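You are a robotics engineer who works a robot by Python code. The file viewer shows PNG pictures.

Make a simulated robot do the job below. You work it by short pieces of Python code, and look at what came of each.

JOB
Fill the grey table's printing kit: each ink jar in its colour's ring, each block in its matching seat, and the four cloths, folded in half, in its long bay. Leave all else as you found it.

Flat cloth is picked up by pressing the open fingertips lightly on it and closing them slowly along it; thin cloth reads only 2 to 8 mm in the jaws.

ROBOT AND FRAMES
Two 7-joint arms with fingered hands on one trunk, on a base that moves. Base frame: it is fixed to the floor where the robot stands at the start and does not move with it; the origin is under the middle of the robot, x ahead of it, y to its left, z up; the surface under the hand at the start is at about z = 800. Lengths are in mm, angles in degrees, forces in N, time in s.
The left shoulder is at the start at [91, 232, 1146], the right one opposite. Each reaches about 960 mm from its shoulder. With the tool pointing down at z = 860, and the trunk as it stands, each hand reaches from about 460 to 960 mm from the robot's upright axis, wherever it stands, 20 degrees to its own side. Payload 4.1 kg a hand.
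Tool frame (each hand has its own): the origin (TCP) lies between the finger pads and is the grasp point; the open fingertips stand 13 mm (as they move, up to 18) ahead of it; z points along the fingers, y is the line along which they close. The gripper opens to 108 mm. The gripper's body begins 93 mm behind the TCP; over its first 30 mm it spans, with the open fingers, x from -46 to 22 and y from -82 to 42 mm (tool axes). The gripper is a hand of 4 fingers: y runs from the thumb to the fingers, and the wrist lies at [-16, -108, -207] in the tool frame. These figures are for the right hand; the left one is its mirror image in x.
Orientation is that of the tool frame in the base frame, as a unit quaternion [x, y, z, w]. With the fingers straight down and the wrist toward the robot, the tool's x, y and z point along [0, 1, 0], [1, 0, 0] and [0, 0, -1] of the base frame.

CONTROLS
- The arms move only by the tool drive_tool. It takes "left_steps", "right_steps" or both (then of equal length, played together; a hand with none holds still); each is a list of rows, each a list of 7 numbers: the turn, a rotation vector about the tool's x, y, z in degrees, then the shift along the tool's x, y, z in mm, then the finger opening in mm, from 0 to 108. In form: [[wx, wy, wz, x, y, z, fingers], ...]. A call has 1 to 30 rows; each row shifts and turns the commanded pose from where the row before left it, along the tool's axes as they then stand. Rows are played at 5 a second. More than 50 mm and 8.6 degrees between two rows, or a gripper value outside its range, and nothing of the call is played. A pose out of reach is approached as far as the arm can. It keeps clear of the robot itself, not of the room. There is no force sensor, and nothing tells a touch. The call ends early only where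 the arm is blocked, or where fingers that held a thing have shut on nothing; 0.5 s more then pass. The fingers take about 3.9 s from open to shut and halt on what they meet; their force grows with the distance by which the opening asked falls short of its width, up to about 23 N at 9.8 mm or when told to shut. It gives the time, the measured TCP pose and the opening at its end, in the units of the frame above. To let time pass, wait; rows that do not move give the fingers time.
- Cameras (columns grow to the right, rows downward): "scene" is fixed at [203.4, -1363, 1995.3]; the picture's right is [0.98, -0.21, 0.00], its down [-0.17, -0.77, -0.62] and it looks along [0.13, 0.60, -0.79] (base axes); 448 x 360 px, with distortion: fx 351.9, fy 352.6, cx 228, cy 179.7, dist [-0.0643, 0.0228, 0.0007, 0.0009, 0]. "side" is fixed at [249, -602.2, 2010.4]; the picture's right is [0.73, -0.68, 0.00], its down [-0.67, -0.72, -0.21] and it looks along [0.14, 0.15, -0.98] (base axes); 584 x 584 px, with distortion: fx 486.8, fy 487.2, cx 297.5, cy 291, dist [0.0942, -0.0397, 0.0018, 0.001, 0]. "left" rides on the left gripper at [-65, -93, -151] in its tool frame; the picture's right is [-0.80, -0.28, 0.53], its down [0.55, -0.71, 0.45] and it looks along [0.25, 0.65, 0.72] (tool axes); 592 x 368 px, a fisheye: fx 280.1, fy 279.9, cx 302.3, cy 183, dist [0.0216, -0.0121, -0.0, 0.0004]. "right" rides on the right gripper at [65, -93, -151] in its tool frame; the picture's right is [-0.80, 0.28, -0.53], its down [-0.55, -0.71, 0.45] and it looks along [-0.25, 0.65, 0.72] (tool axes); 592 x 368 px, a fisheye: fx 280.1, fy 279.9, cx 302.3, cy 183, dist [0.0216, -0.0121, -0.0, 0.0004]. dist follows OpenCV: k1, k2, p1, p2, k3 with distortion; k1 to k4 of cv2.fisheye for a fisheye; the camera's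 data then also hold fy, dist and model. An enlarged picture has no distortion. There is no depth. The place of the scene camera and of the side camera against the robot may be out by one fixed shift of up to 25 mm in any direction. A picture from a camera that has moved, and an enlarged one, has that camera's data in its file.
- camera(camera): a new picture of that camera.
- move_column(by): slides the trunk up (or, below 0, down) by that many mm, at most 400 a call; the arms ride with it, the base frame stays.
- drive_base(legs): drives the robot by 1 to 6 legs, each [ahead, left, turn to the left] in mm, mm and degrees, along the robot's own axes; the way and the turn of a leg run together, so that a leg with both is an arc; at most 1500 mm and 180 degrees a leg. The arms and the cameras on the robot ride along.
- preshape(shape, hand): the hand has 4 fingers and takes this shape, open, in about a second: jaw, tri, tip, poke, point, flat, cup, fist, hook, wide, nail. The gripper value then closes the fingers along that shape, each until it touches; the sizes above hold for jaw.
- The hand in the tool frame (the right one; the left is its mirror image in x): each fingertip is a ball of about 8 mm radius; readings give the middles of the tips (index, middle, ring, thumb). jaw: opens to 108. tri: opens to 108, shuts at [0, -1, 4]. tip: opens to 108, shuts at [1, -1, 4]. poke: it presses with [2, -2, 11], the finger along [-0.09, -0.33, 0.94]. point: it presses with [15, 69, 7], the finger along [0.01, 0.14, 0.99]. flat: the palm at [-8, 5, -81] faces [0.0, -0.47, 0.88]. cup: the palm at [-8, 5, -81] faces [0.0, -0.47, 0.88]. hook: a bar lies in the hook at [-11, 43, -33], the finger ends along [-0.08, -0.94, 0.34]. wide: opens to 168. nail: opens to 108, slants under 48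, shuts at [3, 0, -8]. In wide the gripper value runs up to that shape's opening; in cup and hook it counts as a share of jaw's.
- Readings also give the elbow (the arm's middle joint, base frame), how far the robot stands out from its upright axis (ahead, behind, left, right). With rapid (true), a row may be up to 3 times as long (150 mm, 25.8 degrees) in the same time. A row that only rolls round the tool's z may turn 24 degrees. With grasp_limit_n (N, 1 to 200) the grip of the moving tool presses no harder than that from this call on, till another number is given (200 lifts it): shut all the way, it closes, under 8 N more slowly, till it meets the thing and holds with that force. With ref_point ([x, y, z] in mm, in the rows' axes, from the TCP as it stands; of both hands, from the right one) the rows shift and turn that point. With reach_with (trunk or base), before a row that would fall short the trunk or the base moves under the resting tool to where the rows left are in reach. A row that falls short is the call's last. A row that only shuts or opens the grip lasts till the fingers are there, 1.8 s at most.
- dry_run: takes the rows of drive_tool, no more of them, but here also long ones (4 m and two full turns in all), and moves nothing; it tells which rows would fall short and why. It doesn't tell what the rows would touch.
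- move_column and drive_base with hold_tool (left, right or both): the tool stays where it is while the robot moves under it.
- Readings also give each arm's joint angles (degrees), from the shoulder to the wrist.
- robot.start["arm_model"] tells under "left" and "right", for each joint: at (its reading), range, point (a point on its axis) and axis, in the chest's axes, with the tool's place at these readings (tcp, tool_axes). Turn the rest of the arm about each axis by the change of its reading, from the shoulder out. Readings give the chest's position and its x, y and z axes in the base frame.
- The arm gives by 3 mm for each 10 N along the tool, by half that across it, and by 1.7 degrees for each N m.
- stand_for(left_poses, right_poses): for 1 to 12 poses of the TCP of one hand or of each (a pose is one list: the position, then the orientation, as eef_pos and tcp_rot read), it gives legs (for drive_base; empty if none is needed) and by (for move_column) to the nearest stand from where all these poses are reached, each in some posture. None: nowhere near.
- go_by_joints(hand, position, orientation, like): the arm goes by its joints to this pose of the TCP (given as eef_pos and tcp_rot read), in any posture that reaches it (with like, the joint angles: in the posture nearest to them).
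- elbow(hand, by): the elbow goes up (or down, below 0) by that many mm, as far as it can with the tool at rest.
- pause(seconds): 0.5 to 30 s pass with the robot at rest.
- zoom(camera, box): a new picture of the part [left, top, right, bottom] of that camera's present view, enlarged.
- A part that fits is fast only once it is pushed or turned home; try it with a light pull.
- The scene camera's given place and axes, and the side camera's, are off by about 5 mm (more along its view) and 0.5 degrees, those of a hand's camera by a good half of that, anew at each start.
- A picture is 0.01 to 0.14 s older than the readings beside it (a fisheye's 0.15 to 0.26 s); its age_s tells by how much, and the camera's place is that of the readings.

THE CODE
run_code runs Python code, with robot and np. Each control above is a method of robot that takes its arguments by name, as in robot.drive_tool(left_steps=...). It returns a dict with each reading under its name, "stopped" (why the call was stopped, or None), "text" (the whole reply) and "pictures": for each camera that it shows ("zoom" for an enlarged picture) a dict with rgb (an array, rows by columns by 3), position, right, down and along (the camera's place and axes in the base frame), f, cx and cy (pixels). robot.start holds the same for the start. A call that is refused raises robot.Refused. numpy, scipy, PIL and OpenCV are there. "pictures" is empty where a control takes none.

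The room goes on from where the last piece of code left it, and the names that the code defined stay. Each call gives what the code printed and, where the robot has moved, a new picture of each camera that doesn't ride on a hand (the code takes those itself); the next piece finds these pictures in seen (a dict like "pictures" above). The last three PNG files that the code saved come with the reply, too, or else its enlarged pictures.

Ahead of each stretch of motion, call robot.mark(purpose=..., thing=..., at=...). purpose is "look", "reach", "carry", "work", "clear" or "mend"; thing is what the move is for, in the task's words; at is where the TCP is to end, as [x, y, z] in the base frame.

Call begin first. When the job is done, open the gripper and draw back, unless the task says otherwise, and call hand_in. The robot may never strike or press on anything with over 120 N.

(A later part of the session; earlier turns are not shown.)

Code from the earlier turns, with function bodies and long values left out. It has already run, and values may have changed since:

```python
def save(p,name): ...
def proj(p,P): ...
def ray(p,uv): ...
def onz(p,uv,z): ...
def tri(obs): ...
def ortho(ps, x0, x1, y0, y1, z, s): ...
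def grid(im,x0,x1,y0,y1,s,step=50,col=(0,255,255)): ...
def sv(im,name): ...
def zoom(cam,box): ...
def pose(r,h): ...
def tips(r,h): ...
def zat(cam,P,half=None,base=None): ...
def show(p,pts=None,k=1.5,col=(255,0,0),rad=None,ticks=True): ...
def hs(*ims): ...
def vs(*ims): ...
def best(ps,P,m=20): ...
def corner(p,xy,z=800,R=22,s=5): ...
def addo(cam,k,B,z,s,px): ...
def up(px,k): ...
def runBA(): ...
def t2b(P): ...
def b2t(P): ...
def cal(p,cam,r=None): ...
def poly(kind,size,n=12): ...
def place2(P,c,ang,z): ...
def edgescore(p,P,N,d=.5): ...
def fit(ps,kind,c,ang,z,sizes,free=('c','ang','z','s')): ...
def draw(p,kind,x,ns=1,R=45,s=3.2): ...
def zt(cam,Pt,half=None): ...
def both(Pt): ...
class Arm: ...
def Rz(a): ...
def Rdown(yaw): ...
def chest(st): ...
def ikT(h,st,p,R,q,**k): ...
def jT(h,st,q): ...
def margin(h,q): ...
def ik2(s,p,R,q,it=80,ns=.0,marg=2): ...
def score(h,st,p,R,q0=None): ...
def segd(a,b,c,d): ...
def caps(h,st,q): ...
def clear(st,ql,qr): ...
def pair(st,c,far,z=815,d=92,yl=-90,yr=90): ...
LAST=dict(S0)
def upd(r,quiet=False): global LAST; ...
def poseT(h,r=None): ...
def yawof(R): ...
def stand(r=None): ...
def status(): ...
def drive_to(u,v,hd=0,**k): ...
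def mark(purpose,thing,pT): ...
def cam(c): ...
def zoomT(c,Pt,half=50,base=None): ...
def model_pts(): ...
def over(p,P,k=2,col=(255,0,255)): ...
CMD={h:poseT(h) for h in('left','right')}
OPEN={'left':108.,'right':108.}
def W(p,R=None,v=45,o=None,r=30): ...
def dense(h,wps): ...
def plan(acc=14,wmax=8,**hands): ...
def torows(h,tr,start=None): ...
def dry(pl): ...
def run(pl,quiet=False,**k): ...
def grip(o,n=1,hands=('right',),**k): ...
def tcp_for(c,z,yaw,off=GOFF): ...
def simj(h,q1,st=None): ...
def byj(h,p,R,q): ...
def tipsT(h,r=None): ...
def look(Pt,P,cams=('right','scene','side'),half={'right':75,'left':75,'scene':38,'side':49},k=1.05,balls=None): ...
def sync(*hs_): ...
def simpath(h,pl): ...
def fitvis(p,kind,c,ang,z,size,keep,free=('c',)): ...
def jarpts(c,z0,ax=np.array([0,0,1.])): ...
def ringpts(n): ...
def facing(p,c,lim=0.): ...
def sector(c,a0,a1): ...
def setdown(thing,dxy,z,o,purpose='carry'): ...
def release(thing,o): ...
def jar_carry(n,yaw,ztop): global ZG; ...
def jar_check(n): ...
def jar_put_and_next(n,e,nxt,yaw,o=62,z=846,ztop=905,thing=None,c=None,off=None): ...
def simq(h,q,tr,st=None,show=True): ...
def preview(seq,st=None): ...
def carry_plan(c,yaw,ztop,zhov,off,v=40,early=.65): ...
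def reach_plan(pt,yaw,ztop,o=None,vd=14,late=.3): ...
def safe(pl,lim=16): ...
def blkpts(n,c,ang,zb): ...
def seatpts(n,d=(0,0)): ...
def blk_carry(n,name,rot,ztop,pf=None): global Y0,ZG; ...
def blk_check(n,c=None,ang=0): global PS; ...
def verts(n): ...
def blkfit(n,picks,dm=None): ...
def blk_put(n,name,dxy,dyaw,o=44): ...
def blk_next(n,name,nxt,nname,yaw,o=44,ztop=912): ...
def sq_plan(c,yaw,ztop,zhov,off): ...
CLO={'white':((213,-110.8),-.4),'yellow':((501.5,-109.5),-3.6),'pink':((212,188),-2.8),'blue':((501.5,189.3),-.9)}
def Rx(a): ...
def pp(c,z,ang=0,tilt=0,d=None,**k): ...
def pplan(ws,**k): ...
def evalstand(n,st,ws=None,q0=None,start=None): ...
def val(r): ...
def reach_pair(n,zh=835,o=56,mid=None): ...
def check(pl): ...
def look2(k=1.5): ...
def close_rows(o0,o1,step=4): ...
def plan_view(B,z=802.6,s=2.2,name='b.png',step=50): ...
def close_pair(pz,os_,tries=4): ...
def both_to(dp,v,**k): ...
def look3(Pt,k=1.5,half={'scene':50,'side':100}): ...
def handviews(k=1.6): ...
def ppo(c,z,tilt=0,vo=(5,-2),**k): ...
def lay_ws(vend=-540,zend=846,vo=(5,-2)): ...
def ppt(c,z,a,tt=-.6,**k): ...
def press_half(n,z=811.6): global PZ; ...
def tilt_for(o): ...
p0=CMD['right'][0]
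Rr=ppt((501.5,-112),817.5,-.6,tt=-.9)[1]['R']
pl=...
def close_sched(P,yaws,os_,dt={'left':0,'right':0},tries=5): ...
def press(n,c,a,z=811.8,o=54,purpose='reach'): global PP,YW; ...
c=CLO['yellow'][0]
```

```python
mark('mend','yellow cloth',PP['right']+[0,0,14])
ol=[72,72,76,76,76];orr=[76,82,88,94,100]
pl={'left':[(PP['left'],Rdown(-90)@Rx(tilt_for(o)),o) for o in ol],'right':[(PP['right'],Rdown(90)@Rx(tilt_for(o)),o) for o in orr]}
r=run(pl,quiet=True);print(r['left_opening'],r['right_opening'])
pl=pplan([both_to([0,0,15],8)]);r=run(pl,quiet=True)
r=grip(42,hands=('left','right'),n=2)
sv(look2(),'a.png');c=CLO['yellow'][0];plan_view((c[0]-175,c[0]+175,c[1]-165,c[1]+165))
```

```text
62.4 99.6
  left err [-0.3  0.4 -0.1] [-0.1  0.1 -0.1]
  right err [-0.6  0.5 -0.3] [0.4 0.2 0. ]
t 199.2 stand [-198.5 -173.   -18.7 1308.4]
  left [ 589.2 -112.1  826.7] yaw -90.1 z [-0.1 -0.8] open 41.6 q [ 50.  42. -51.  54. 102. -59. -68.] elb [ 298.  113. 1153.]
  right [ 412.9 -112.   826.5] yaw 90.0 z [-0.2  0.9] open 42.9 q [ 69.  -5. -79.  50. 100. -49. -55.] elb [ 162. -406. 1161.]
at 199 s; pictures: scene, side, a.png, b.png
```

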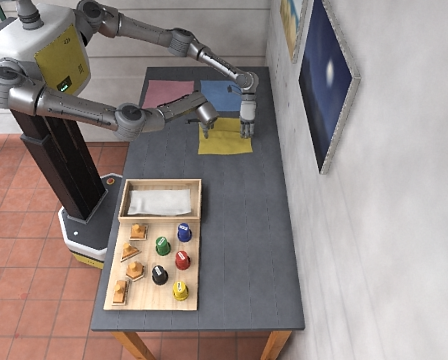

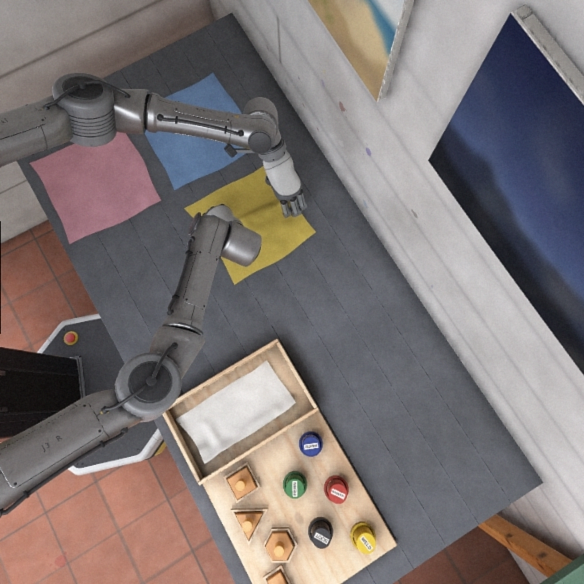

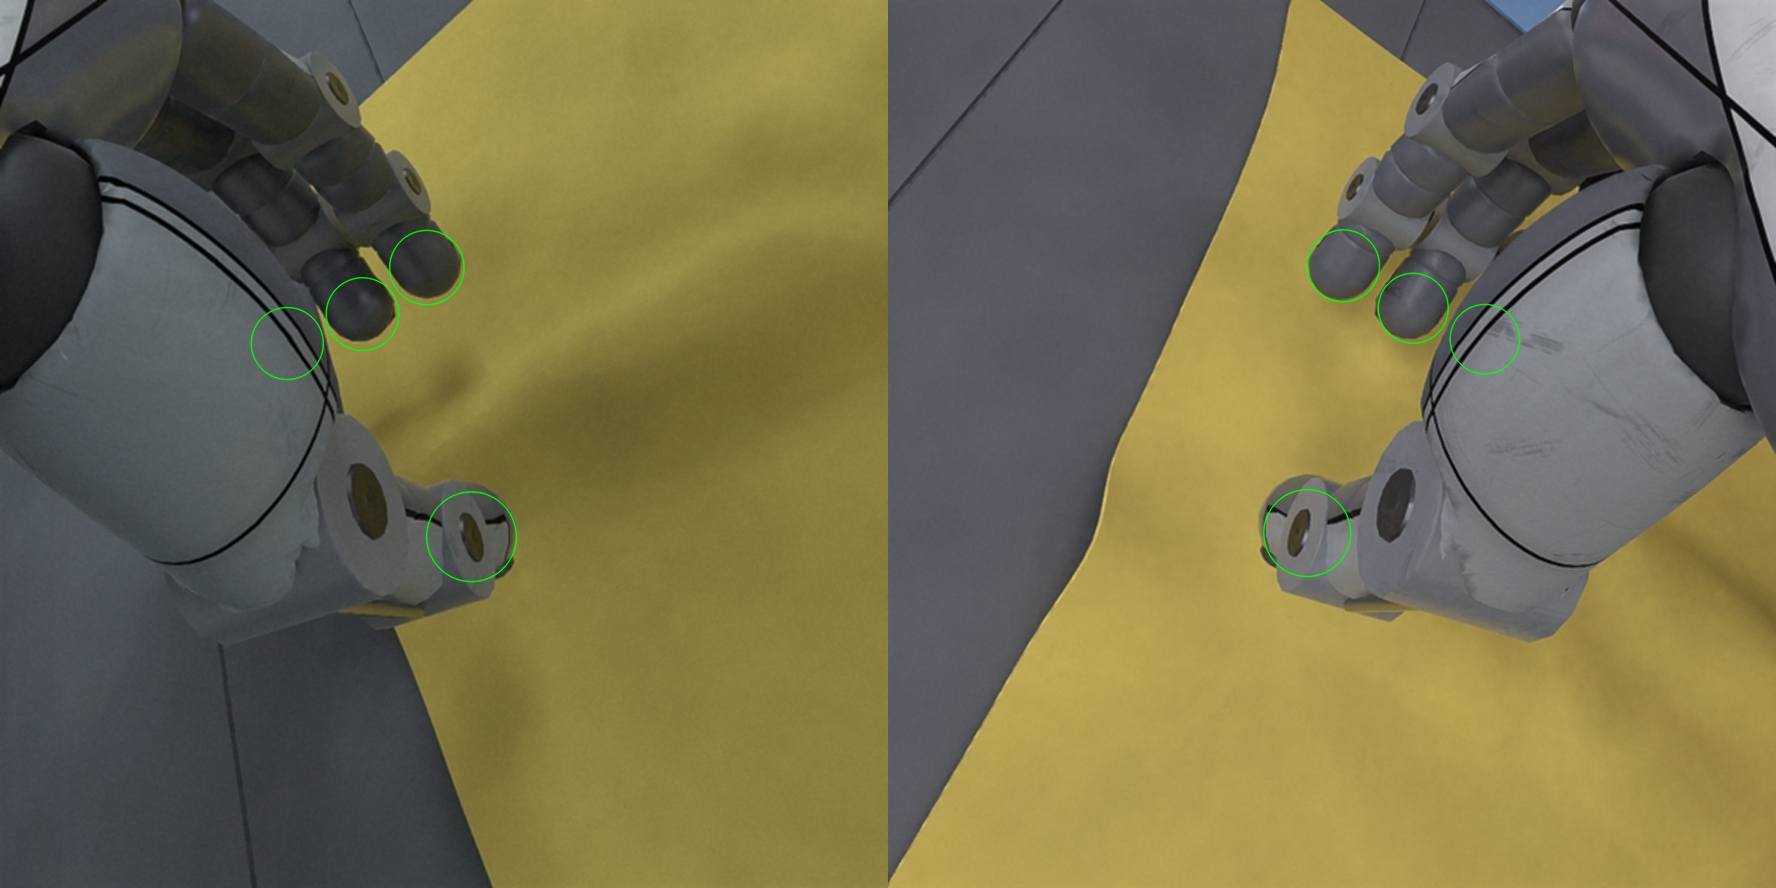

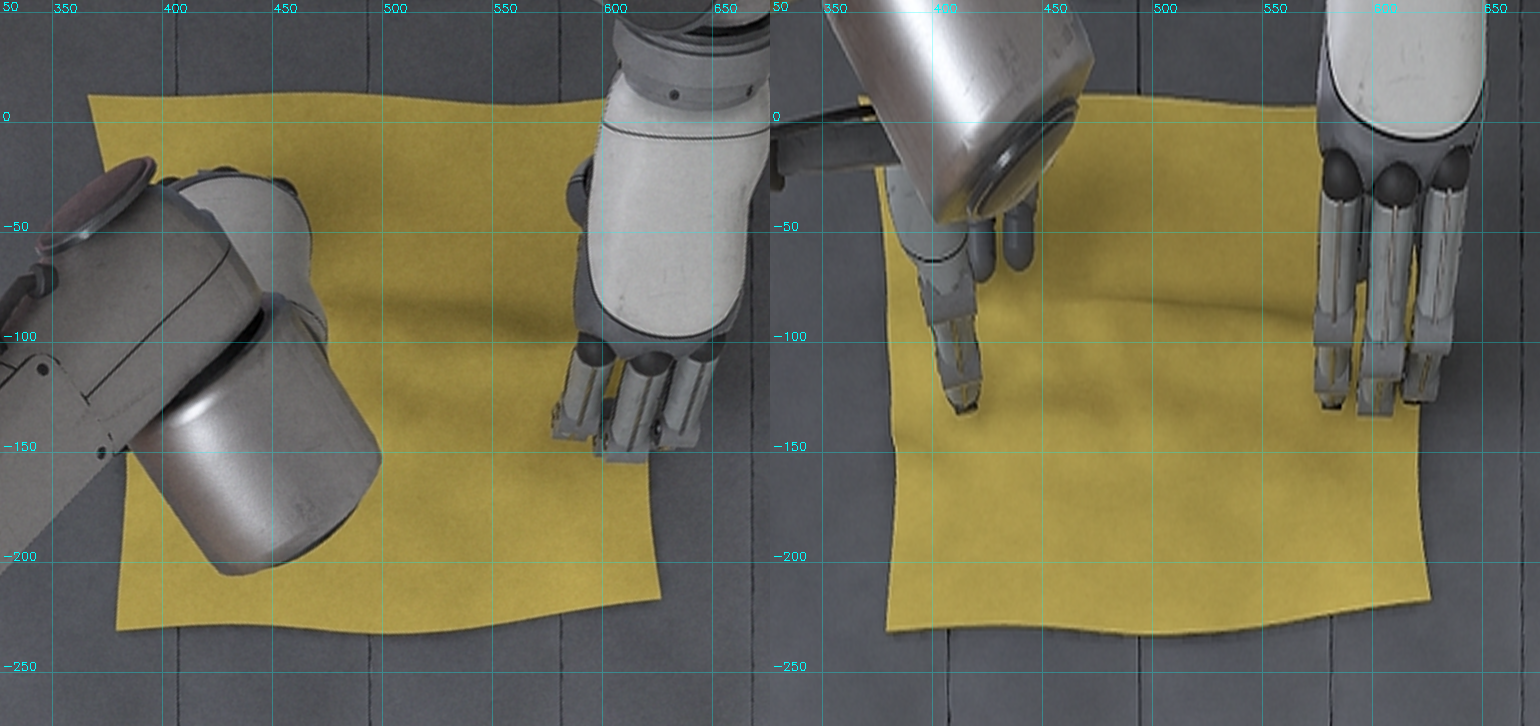

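```python
press('yellow',(501.5,-107.7),1.0,z=811.3,o=42,purpose='mend')
r=close_sched(PP,YW,close_rows(42,22))
sv(look2(),'a.png');c=CLO['yellow'][0];plan_view((c[0]-175,c[0]+175,c[1]-165,c[1]+165))
```

```text
left err [ 0.2 -0.9  2.3] tips z [810.6 810.  813.8 810.4] 41.9
right err [0.4 0.1 2.4] tips z [809.2 809.7 814.1 809.7] 43.2
left err [ 0.3 -0.2  1. ] open 15.4 [[-8.2, 12.2, 2.5], [10.3, 15.1, 2.8], [27.2, 13.7, 0.2], [-1.8, -6.5, 0.2]]
right err [0.6 0.1 0.8] open 17.0 [[8.5, 10.8, 2.8], [-10.1, 14.0, 3.3], [-27.6, 11.3, 0.1], [0.6, -7.0, 1.1]]
at 202 s; pictures: scene, side, a.png, b.png
```

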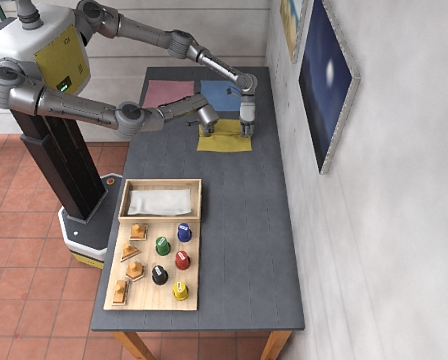

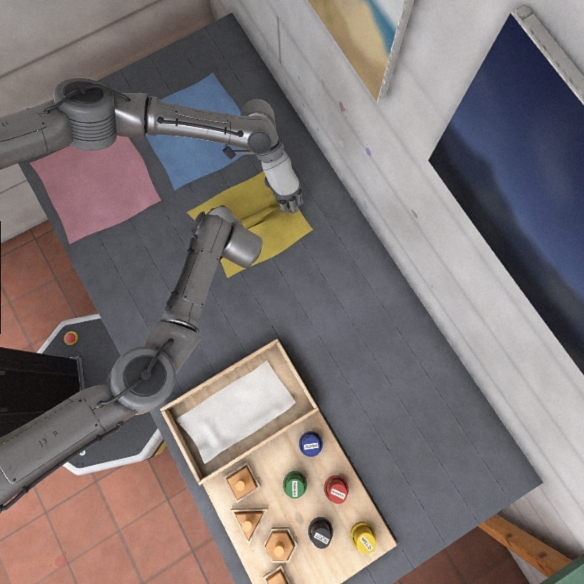

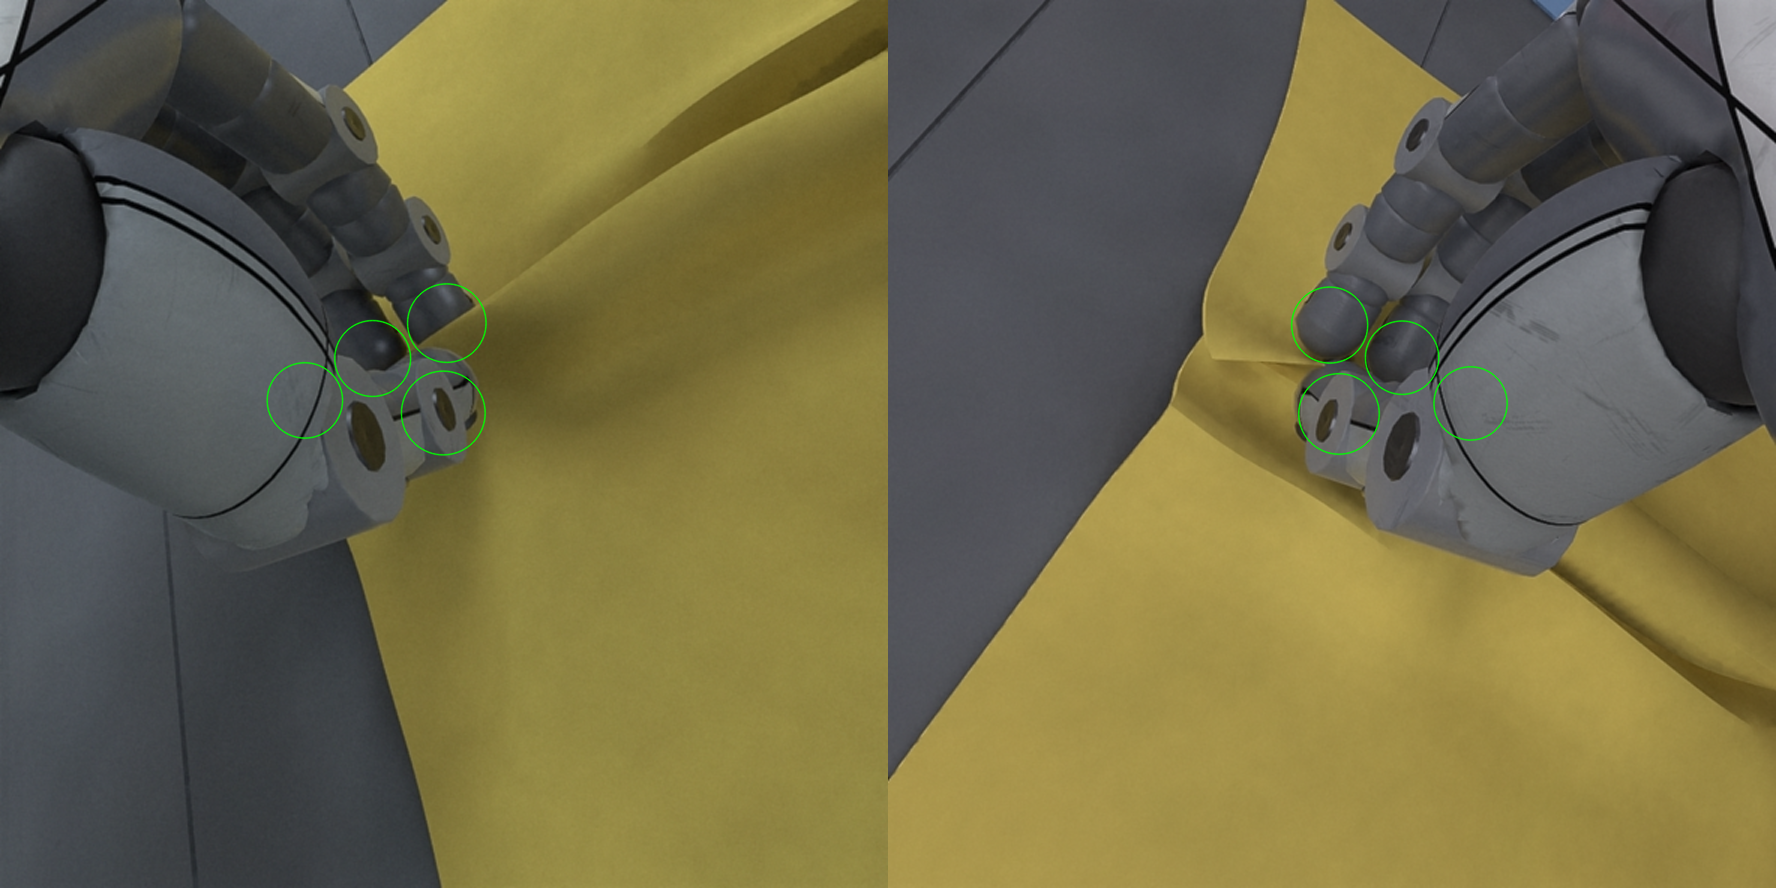

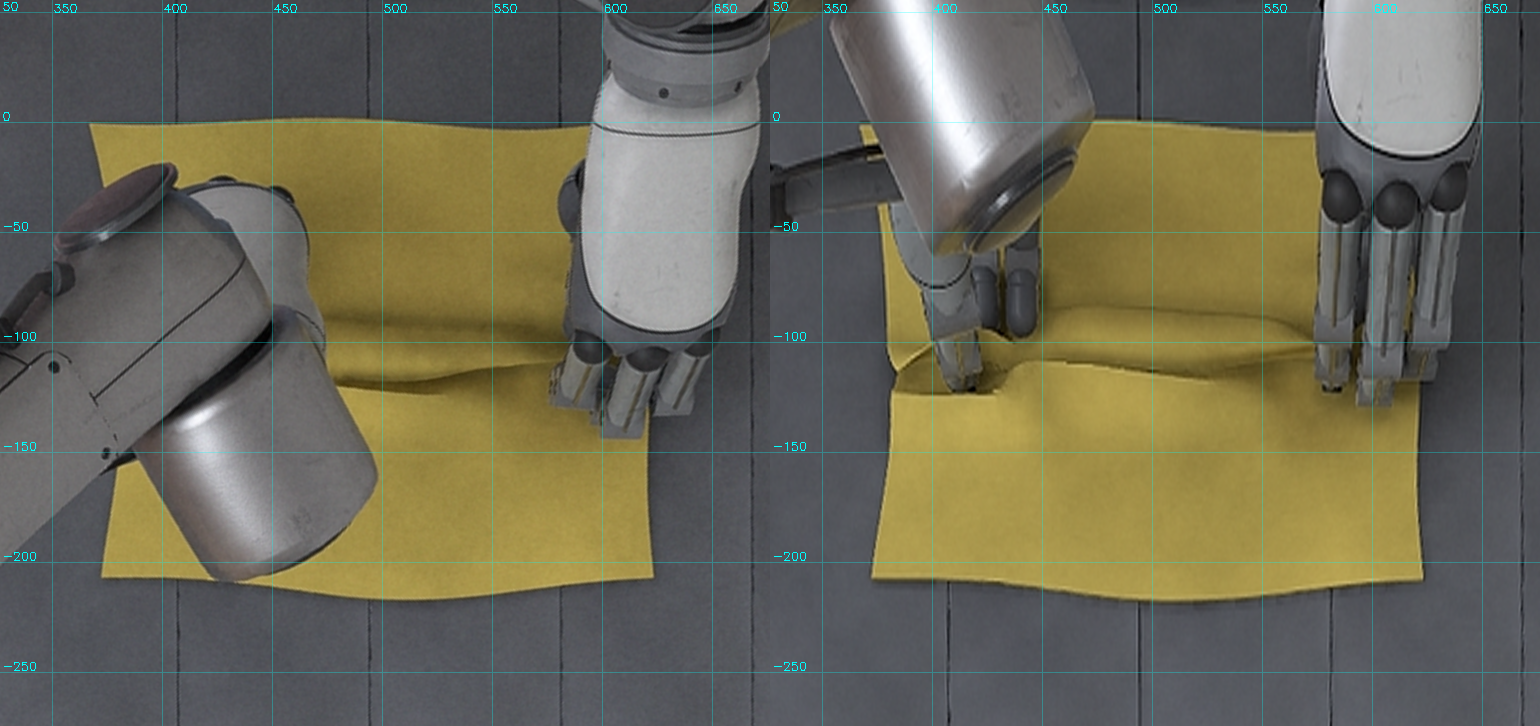

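```python
mark('work','yellow cloth',PP['right']+[0,0,128])
r=close_sched(PP,YW,[10,5,0,0])
c=(501.5,-107.7)
pl=pplan([both_to([0,0,25],10,r=0),pp((c[0]-12,c[1]-10),941,0,v=22)]);Q=check(pl)
r=run(pl);print(r['left_fingertips'],r['right_fingertips'])
sv(handviews(),'a.png');sv(look3([490,-120,880]),'b.png')
```

```text
left err [ 0.4 -0.   1.3] open 5.4 [[-8.7, 10.5, 3.7], [9.7, 6.4, 2.5], [27.0, 6.2, 0.1], [-1.5, -4.9, 2.0]]
right err [ 0.5 -0.5  1.7] open 3.8 [[8.5, 7.7, 4.0], [-10.4, 7.0, 3.1], [-27.3, 5.0, 0.2], [1.8, -4.5, 1.0]]
  n 9 step [1. 2. 1. 4. 1. 1. 4.] min [ 49.  40. -51.  49. 101. -62. -72.] max [ 54.  52. -49.  73. 103. -59. -52.] err 0.3
  n 9 step [2. 3. 1. 5. 1. 1. 5.] min [ 68.  -8. -79.  42.  99. -51. -63.] max [ 78.   6. -76.  72. 102. -50. -38.] err 0.1
  clear arm/torso/wall [ 82 177  99]
   every row is in reach
  left err [-1.  -1.  -0.6] [ 0.  -0.2  0. ]
  right err [-0.4  0.5  0.2] [ 0.  -0.1  0.1]
t 207.3 stand [-198.5 -173.   -18.7 1310. ]
  left [ 576.5 -118.7  940.4] yaw -90.0 z [0.2 0. ] open 0.8 q [ 54.  54. -53.  76. 102. -60. -51.] elb [ 300.  172. 1212.]
  right [ 401.1 -117.2  941.2] yaw 90.1 z [0.1 0. ] open 0.8 q [ 79.   7. -81.  74. 100. -48. -37.] elb [ 186. -471. 1237.]
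[[-9.0, 9.8, 5.4], [9.6, 6.8, 3.4], [27.6, 3.0, -0.3], [-2.5, -3.3, 0.7]] [[2.4, 10.3, 3.9], [-9.9, 5.2, 2.8], [-27.0, 0.9, 0.0], [2.4, -3.7, 1.8]]
at 208 s; pictures: scene, side, a.png, b.png
```

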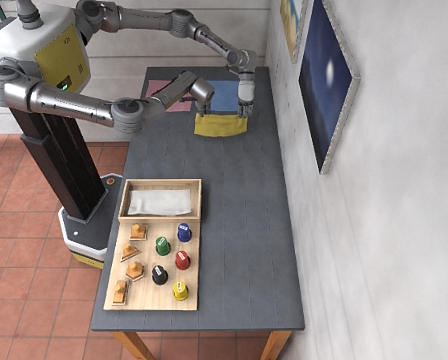

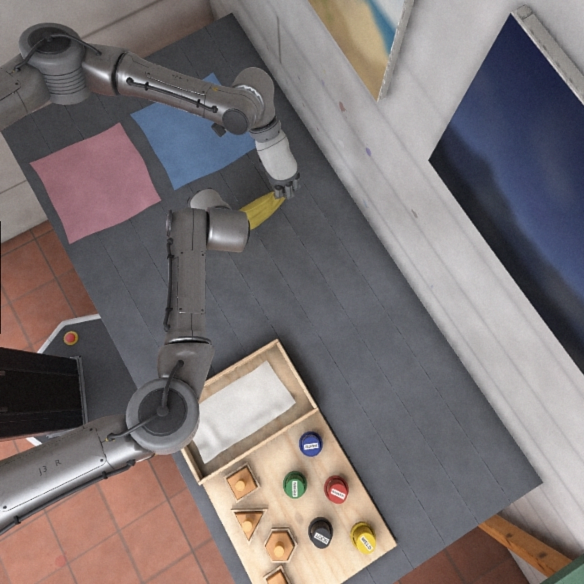

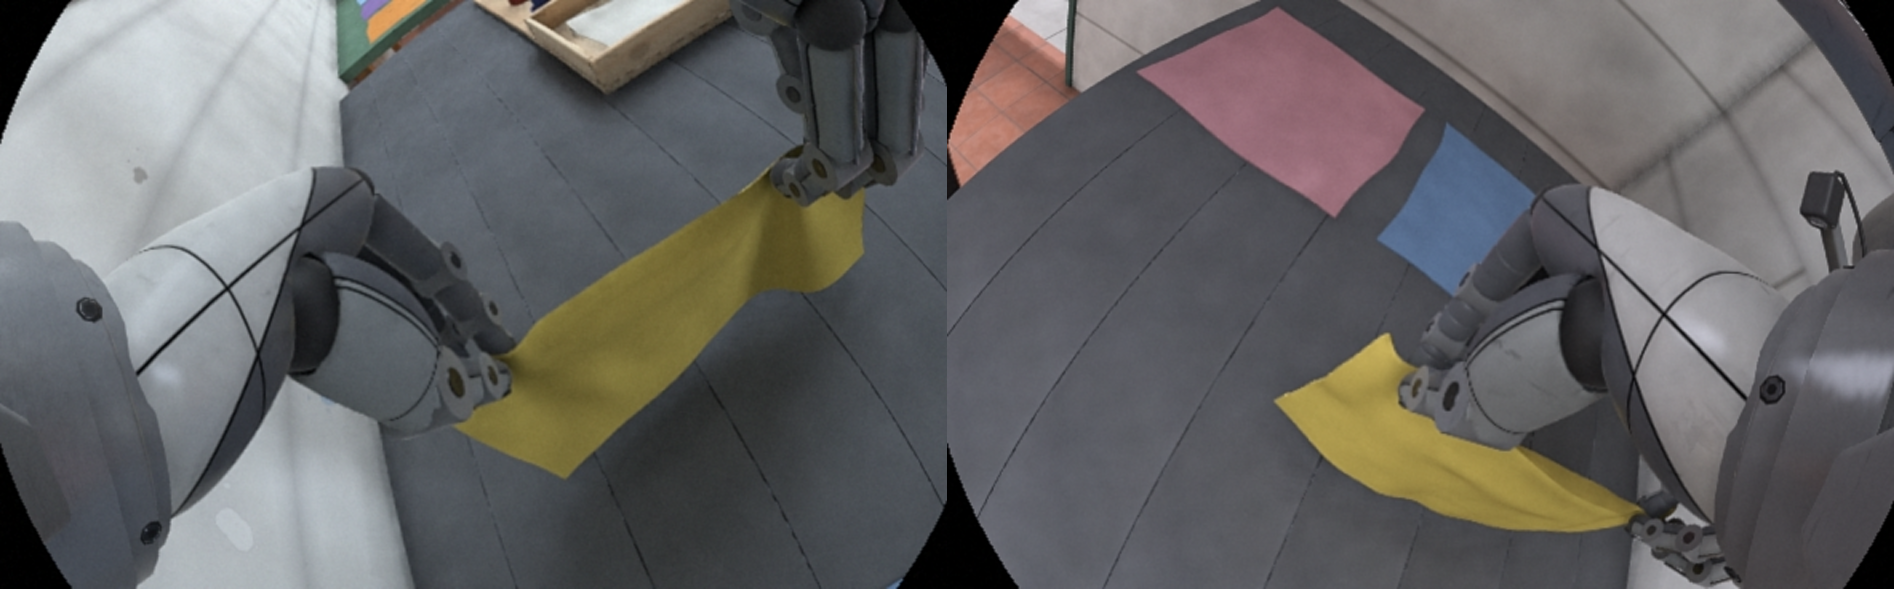

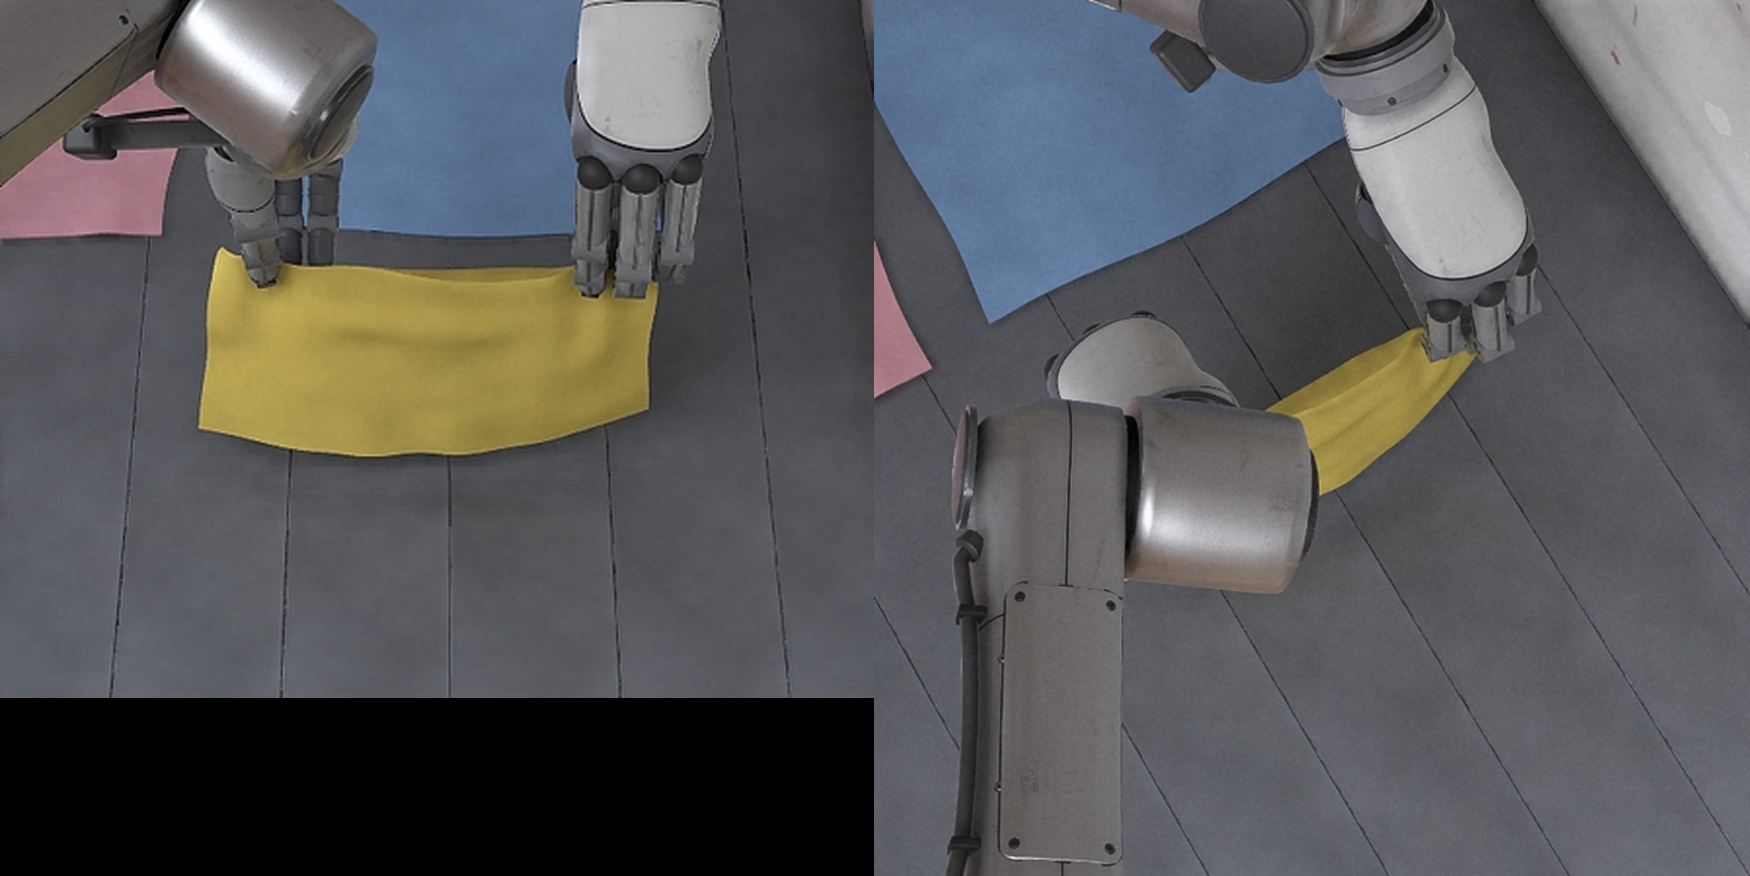

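```python
BU=255
def lay_ws(vend=-540,zend=846,vo=(5,-2)):
    return [ppo((BU+6,-340),941,0,vo,v=35,r=45),ppo((BU,-460),918,4,vo,v=20,r=40),ppo((BU,vend),zend,8,vo,v=14)]
def lay(n,vend,zend,vo=(4,-3)):
    sync();pl=pplan(lay_ws(vend,zend,vo));Q=check(pl)
    assert all(min(margin(h,q).min() for q in Q[h])>2.5 for h in Q)
    mark('carry',n+' cloth',pl['right'][-1][0])
    r=run(pl);print(r['left_fingertips'],r['right_fingertips'])
    sv(handviews(),'a.png');sv(look3([250,-500,830]),'b.png')
lay('yellow',-539,850)
```

```text
n 25 step [1. 3. 2. 6. 5. 3. 7.] min [ 52.   6. -74.  66.  59. -60. -51.] max [ 63.  54. -53. 111. 102. -50.   8.] err 0.3
  n 25 step [2. 5. 2. 8. 5. 2. 7.] min [ 54.   7. -95.  74.  79. -48. -86.] max [ 79.  66. -81. 131. 124. -33. -18.] err 0.2
  clear arm/torso/wall [ 80 193 117]
   every row is in reach
  left err [ 2.3  0.3 -2.3] [ 0.2 -0.2  0.1]
  right err [ 0.3 -0.8 -0.7] [-0.2 -0.2 -0. ]
t 214.6 stand [-198.5 -173.   -18.7 1309.4]
  left [ 345.3 -534.7  847.7] yaw -89.9 z [0.2 8.2] open 0.5 q [ 62.   7. -72.  68.  61. -53.   0.] elb [ 263. -129. 1132.]
  right [ 167.3 -542.8  849.3] yaw 90.0 z [0.2 7.7] open 0.8 q [ 54.  66. -83. 108. 122. -44. -84.] elb [ -74. -784. 1247.]
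[[-9.0, 9.8, 5.4], [9.6, 6.8, 3.4], [27.0, 1.3, 0.6], [-2.5, -3.3, 0.7]] [[2.4, 10.3, 3.9], [-9.9, 5.2, 2.8], [-27.0, 0.9, 0.0], [2.4, -3.7, 1.8]]
at 215 s; pictures: scene, side, a.png, b.png
```

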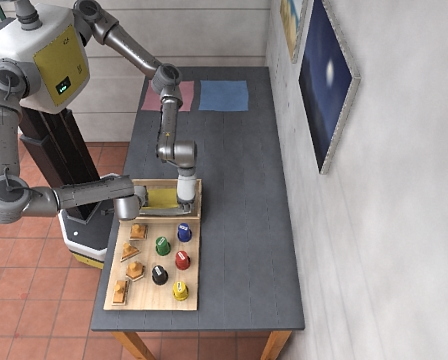

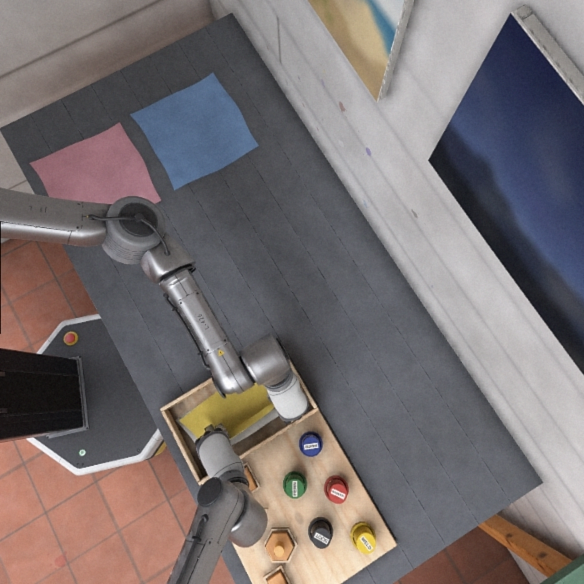

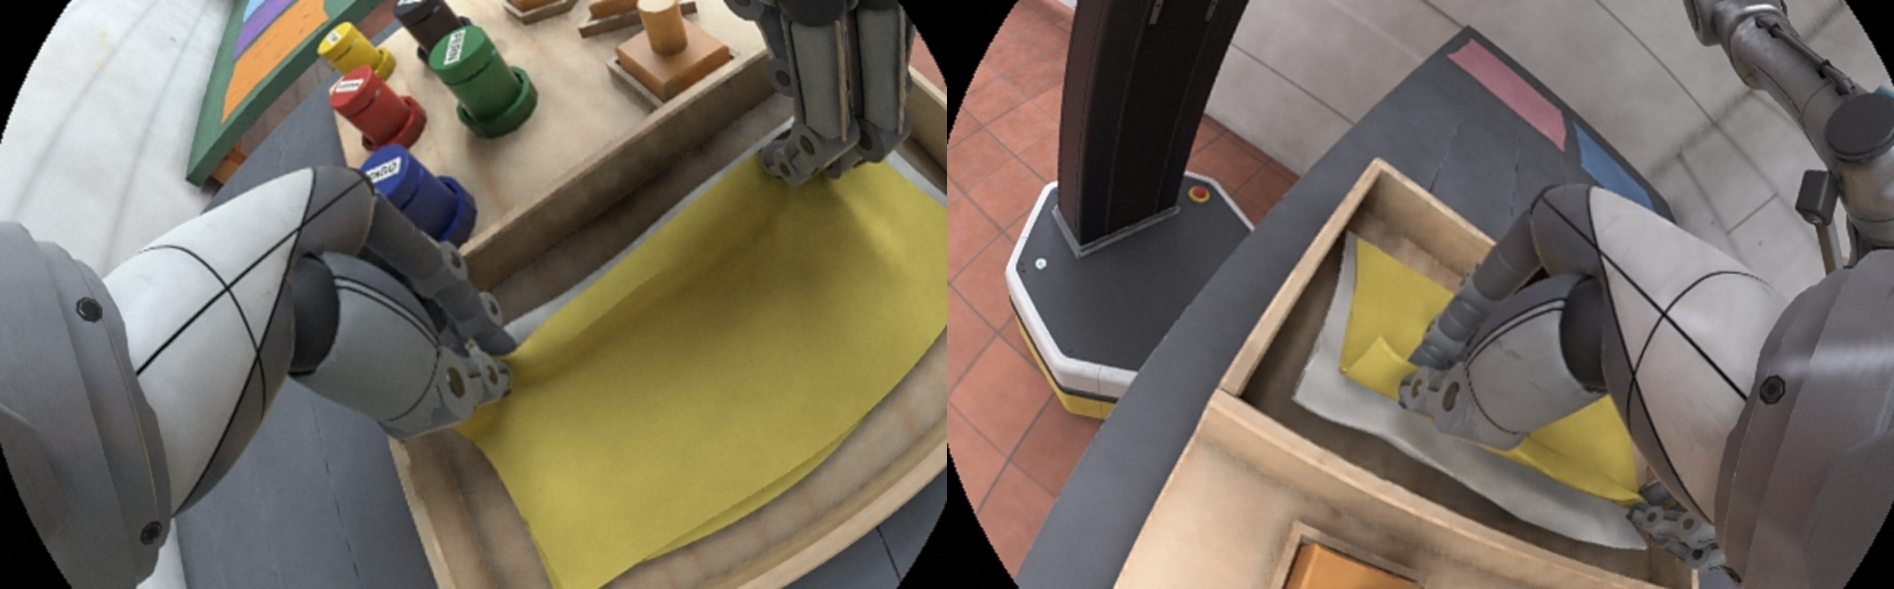

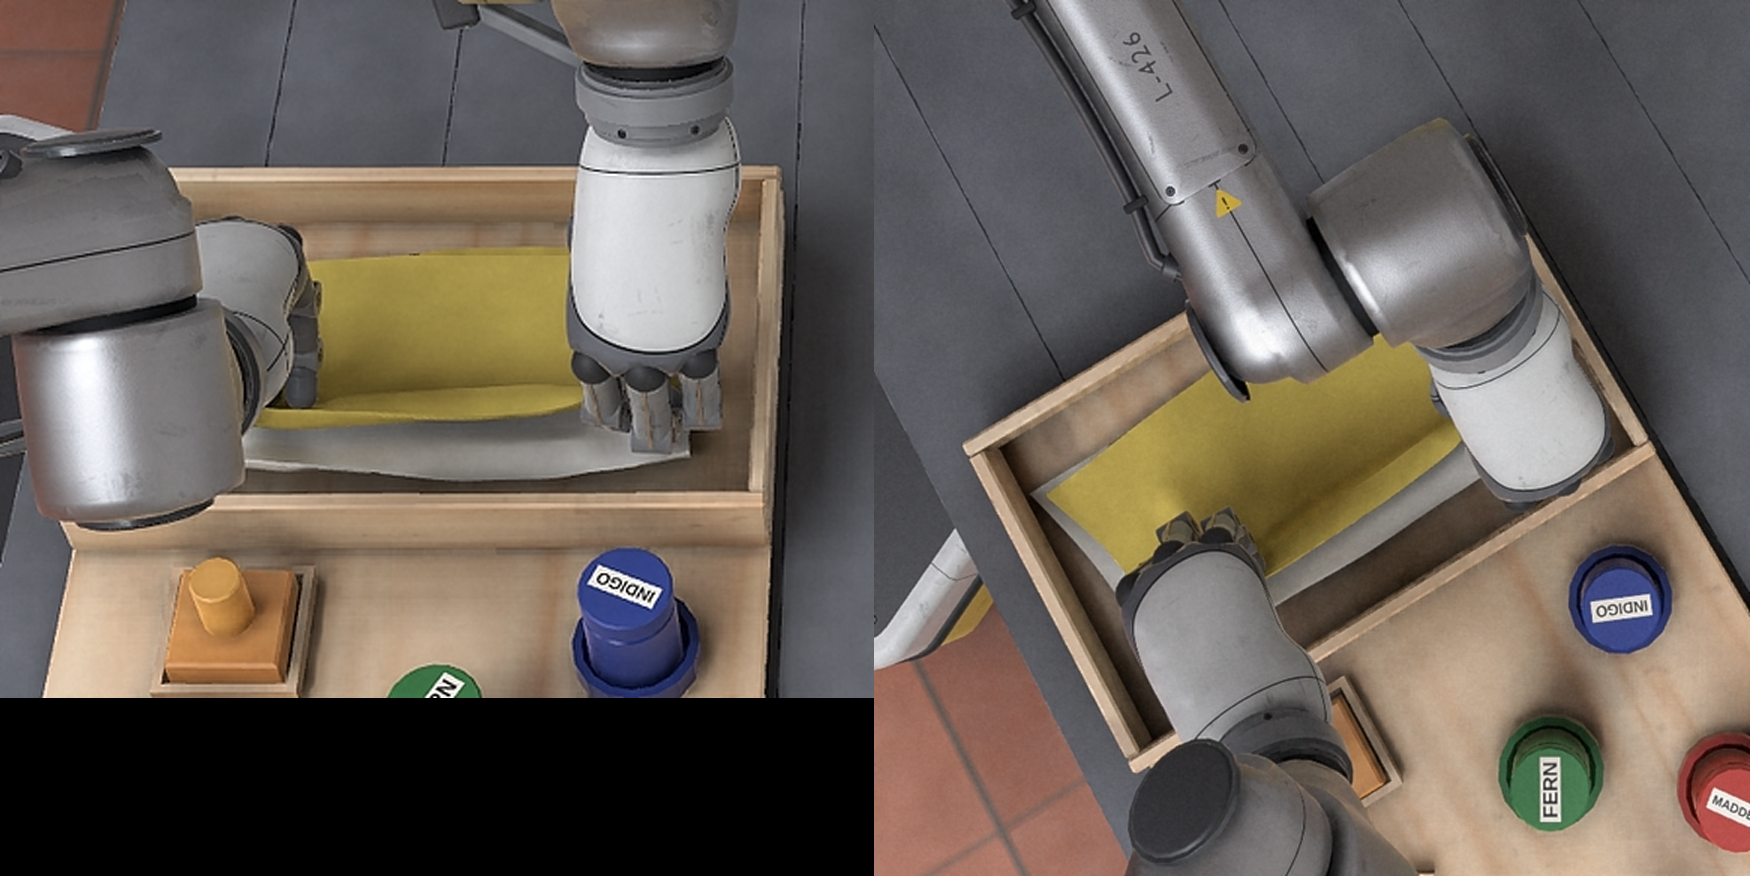

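```python
mark('clear','yellow cloth',CMD['right'][0]+[0,0,60])
r=grip(26,hands=('left','right'),quiet=True);sync()
sv(handviews(),'a.png')
def preview_far(n,du,dv):
    c,a=CLO[n];cr=(c[0]-du,c[1]-dv);keep=dict(CMD);st=stand();st2=(st[0]+du,st[1]+dv)+tuple(st[2:])
    ws=[both_to([0,0,55],18,r=(15,40)),ppt((max(cr[0],262),-300),895,0,r=80),ppt(cr,870,a,r=0),ppt(cr,812,a,r=0),ppt(cr,941,0,r=0)]+lay_ws()
    pl=pplan(ws);Q={h:simq(h,np.radians(LAST[h+'_joint angles']),pl[h]) for h in pl}
    near=[i for i,t in enumerate(pl['left']) if t[0][1]>cr[1]-12]
    print('  wall at grasp',min(clear(st2,Q['left'][i+1],Q['right'][i+1])[2] for i in near),'all',np.array([clear(st,a_,b_) for a_,b_ in zip(Q['left'],Q['right'])]).min(0))
for du,dv in[(0,190),(0,230),(-40,190),(-40,230),(-70,220)]:
    print(du,dv);preview_far('pink',du,dv)
```

```text
left err [ 1.9  0.2 -2.5] [ 0.2 -0.2  0.1]
0 190
  n 45 step [4. 6. 2. 8. 7. 4. 9.] min [ 26.   6. -74.  65.  57. -58. -36.] max [ 64.  90. -62. 134.  85. -26.   8.] err 0.3
  n 45 step [ 4.  7.  5.  6. 14.  5. 15.] min [ 53.   0. -99. 102.  39. -57. -85.] max [ 68.  70. -82. 132. 124. -29.  19.] err 0.2
  wall at grasp 24 all [ 84  32 214]
0 230
  n 43 step [4. 6. 2. 8. 5. 4. 7.] min [ 27.   6. -74.  65.  57. -58. -27.] max [ 64.  85. -62. 135.  76. -29.   8.] err 0.3
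  n 43 step [ 4.  7.  5.  6. 14.  5. 15.] min [ 52.   6. -99. 105.  38. -56. -86.] max [ 69.  70. -82. 133. 124. -29.  19.] err 0.2
  wall at grasp -2 all [ 84  43 227]
-40 190
  n 45 step [ 3.  6.  2.  8.  9.  3. 10.] min [ 29.   6. -75.  65.  57. -58. -44.] max [ 64.  87. -61. 128.  94. -30.   8.] err 0.2
  n 45 step [ 4.  7.  5.  6. 13.  5. 15.] min [ 53.  -0. -99.  97.  45. -52. -86.] max [ 68.  70. -82. 132. 124. -29.  15.] err 0.2
  wall at grasp 34 all [ 84  71 224]
-40 230
  n 43 step [3. 6. 2. 8. 7. 3. 8.] min [ 31.   6. -74.  65.  57. -58. -35.] max [ 64.  82. -61. 128.  85. -31.   8.] err 0.2
  n 43 step [ 4.  7.  5.  6. 13.  5. 15.] min [ 54.   5. -99. 102.  44. -51. -86.] max [ 69.  70. -82. 132. 124. -29.  14.] err 0.2
  wall at grasp 8 all [ 84  80 238]
-70 220
  n 43 step [3. 6. 2. 8. 7. 3. 9.] min [ 32.   6. -74.  65.  59. -58. -44.] max [ 64.  81. -59. 124.  93. -35.   8.] err 0.3
  n 43 step [ 4.  7.  5.  6. 12.  5. 14.] min [ 54.   3. -99.  96.  50. -48. -86.] max [ 71.  70. -82. 131. 125. -29.  11.] err 0.2
  wall at grasp 23 all [ 84 105 243]
at 216 s; pictures: scene, side, a.png
```

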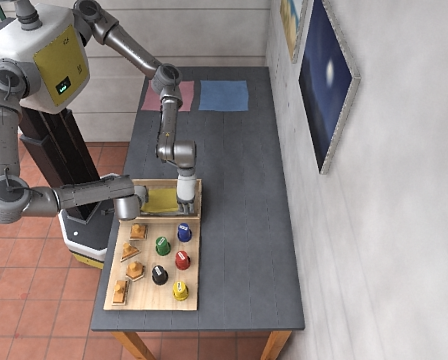

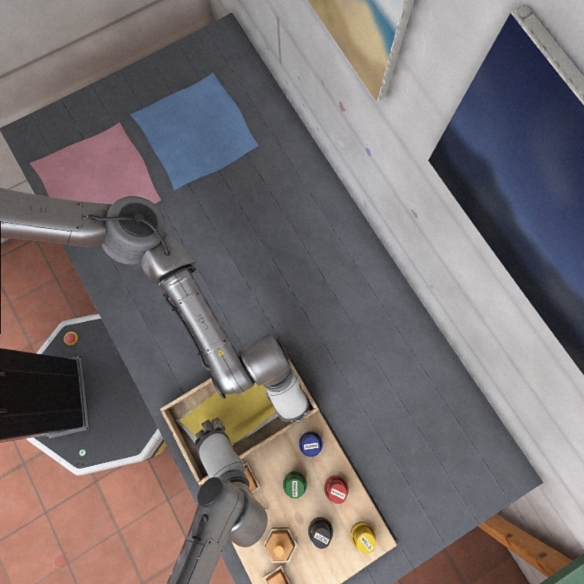

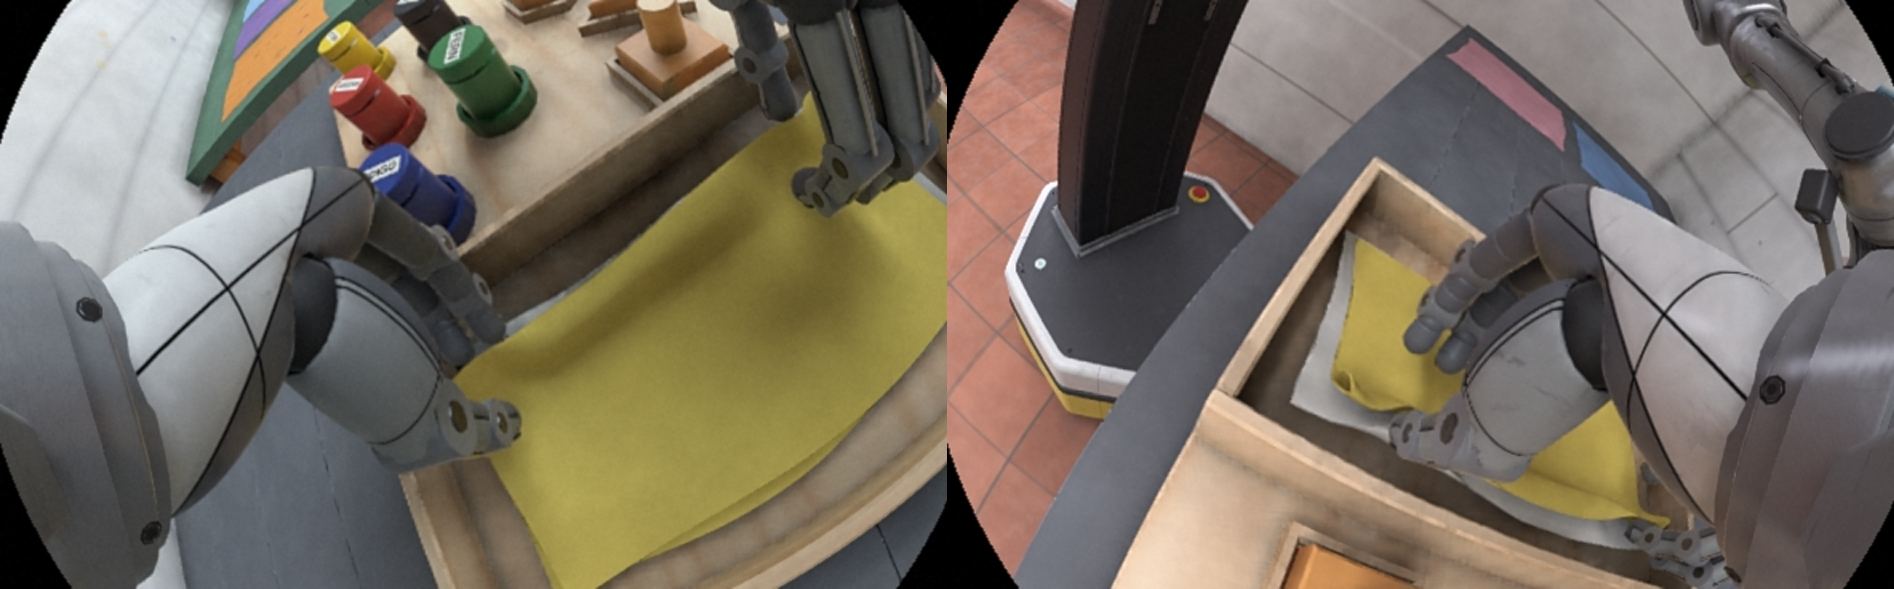

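```python
def relw(ws,st,st2):
    Rr=Rz(st[2]-st2[2]);o=[]
    for w in ws:
        w=dict(w);w['p']=Rr@(w['p']-[st2[0],st2[1],0])+[st[0],st[1],0];w['R']=Rr@w['R'];o.append(w)
    return tuple(o)
def preview_far(n,du,dv,dh=0):
    c,a=CLO[n];st=stand();st2=(st[0]+du,st[1]+dv,st[2]+dh,st[3]);R_=lambda w:relw(w,st,st2)
    hv=R_(ppt(c,880,a,r=0));cr=(hv[0]['p']+hv[1]['p'])/2
    ws=[both_to([0,0,55],18,r=(15,40)),ppt((max((cr[0]+255)/2,270),-300),895,-dh/2,r=80),hv,R_(ppt(c,812,a,r=0)),R_(ppt(c,941,0,r=0))]+lay_ws()
    pl=pplan(ws);Q={h:simq(h,np.radians(LAST[h+'_joint angles']),pl[h]) for h in pl}
    near=[i for i,t in enumerate(pl['left']) if np.linalg.norm(t[0][:2]-hv[0]['p'][:2])<15]
    print('  wall at grasp',min(clear(st2,Q['left'][i+1],Q['right'][i+1])[2] for i in near),'all',np.array([clear(st,a_,b_) for a_,b_ in zip(Q['left'],Q['right'])]).min(0))
for du,dv,dh in[(-100,130,0),(-140,150,0),(-60,100,0),(-30,60,15),(-50,100,15),(-30,30,25)]:
    print(du,dv,dh);preview_far('pink',du,dv,dh)
```

```text
-100 130 0
  n 48 step [ 3.  6.  2.  7.  8.  3. 10.] min [ 28.   6. -75.  65.  59. -58. -68.] max [ 64.  87. -53. 122. 115. -39.   8.] err 0.3
  n 48 step [ 4.  7.  5.  7. 12.  5. 14.] min [ 54. -12. -99.  76.  57. -46. -86.] max [ 75.  70. -82. 131. 124. -29.   9.] err 0.2
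  wall at grasp 91 all [ 84 123 221]
-140 150 0
  n 48 step [3. 6. 2. 7. 7. 2. 9.] min [ 31.   6. -74.  65.  59. -58. -68.] max [ 64.  81. -51. 118. 112. -43.   8.] err 0.2
  n 48 step [ 4.  7.  4.  8. 10.  5. 12.] min [ 54. -11. -99.  72.  65. -46. -87.] max [ 79.  70. -82. 131. 125. -30.   4.] err 0.2
  wall at grasp 91 all [ 84 158 241]
-60 100 0
  n 50 step [ 3.  6.  2.  8. 10.  3. 11.] min [ 24.   6. -75.  65.  58. -58. -71.] max [ 64.  94. -54. 126. 119. -35.   8.] err 0.2
  n 50 step [ 4.  7.  5.  7. 13.  5. 15.] min [ 53. -15. -99.  78.  51. -51. -86.] max [ 72.  70. -82. 131. 124. -29.  13.] err 0.2
  wall at grasp 106 all [ 84  90 206]
-30 60 15
  n 47 step [3. 6. 2. 7. 6. 2. 8.] min [ 34.   6. -74.  65.  59. -58. -68.] max [ 64.  77. -55. 119. 109. -47.   8.] err 0.2
  n 47 step [ 4.  7.  6.  7. 16.  6. 18.] min [ 53.  -6. -99.  87.  38. -56. -85.] max [ 68.  70. -82. 131. 124. -27.  26.] err 0.2
  wall at grasp 109 all [ 83 102 259]
-50 100 15
  n 44 step [3. 6. 2. 7. 6. 2. 8.] min [ 37.   6. -74.  65.  59. -58. -63.] max [ 64.  72. -56. 117. 105. -48.   8.] err 0.3
  n 44 step [ 4.  7.  5.  6. 16.  6. 18.] min [ 53.   0. -99.  92.  39. -54. -86.] max [ 69.  70. -82. 131. 124. -28.  25.] err 0.2
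  wall at grasp 86 all [ 83 113 257]
-30 30 25
  n 44 step [2. 5. 2. 6. 6. 3. 8.] min [ 42.   6. -74.  65.  59. -62. -73.] max [ 64.  64. -55. 113. 107. -51.   8.] err 0.3
  n 44 step [ 4.  7.  6.  7. 17.  7. 19.] min [ 53.  -1. -99.  88.  33. -57. -86.] max [ 69.  70. -82. 131. 124. -26.  32.] err 0.2
  wall at grasp 138 all [ 82 130 219]
at 216 s; pictures: none, as the robot has not moved
```

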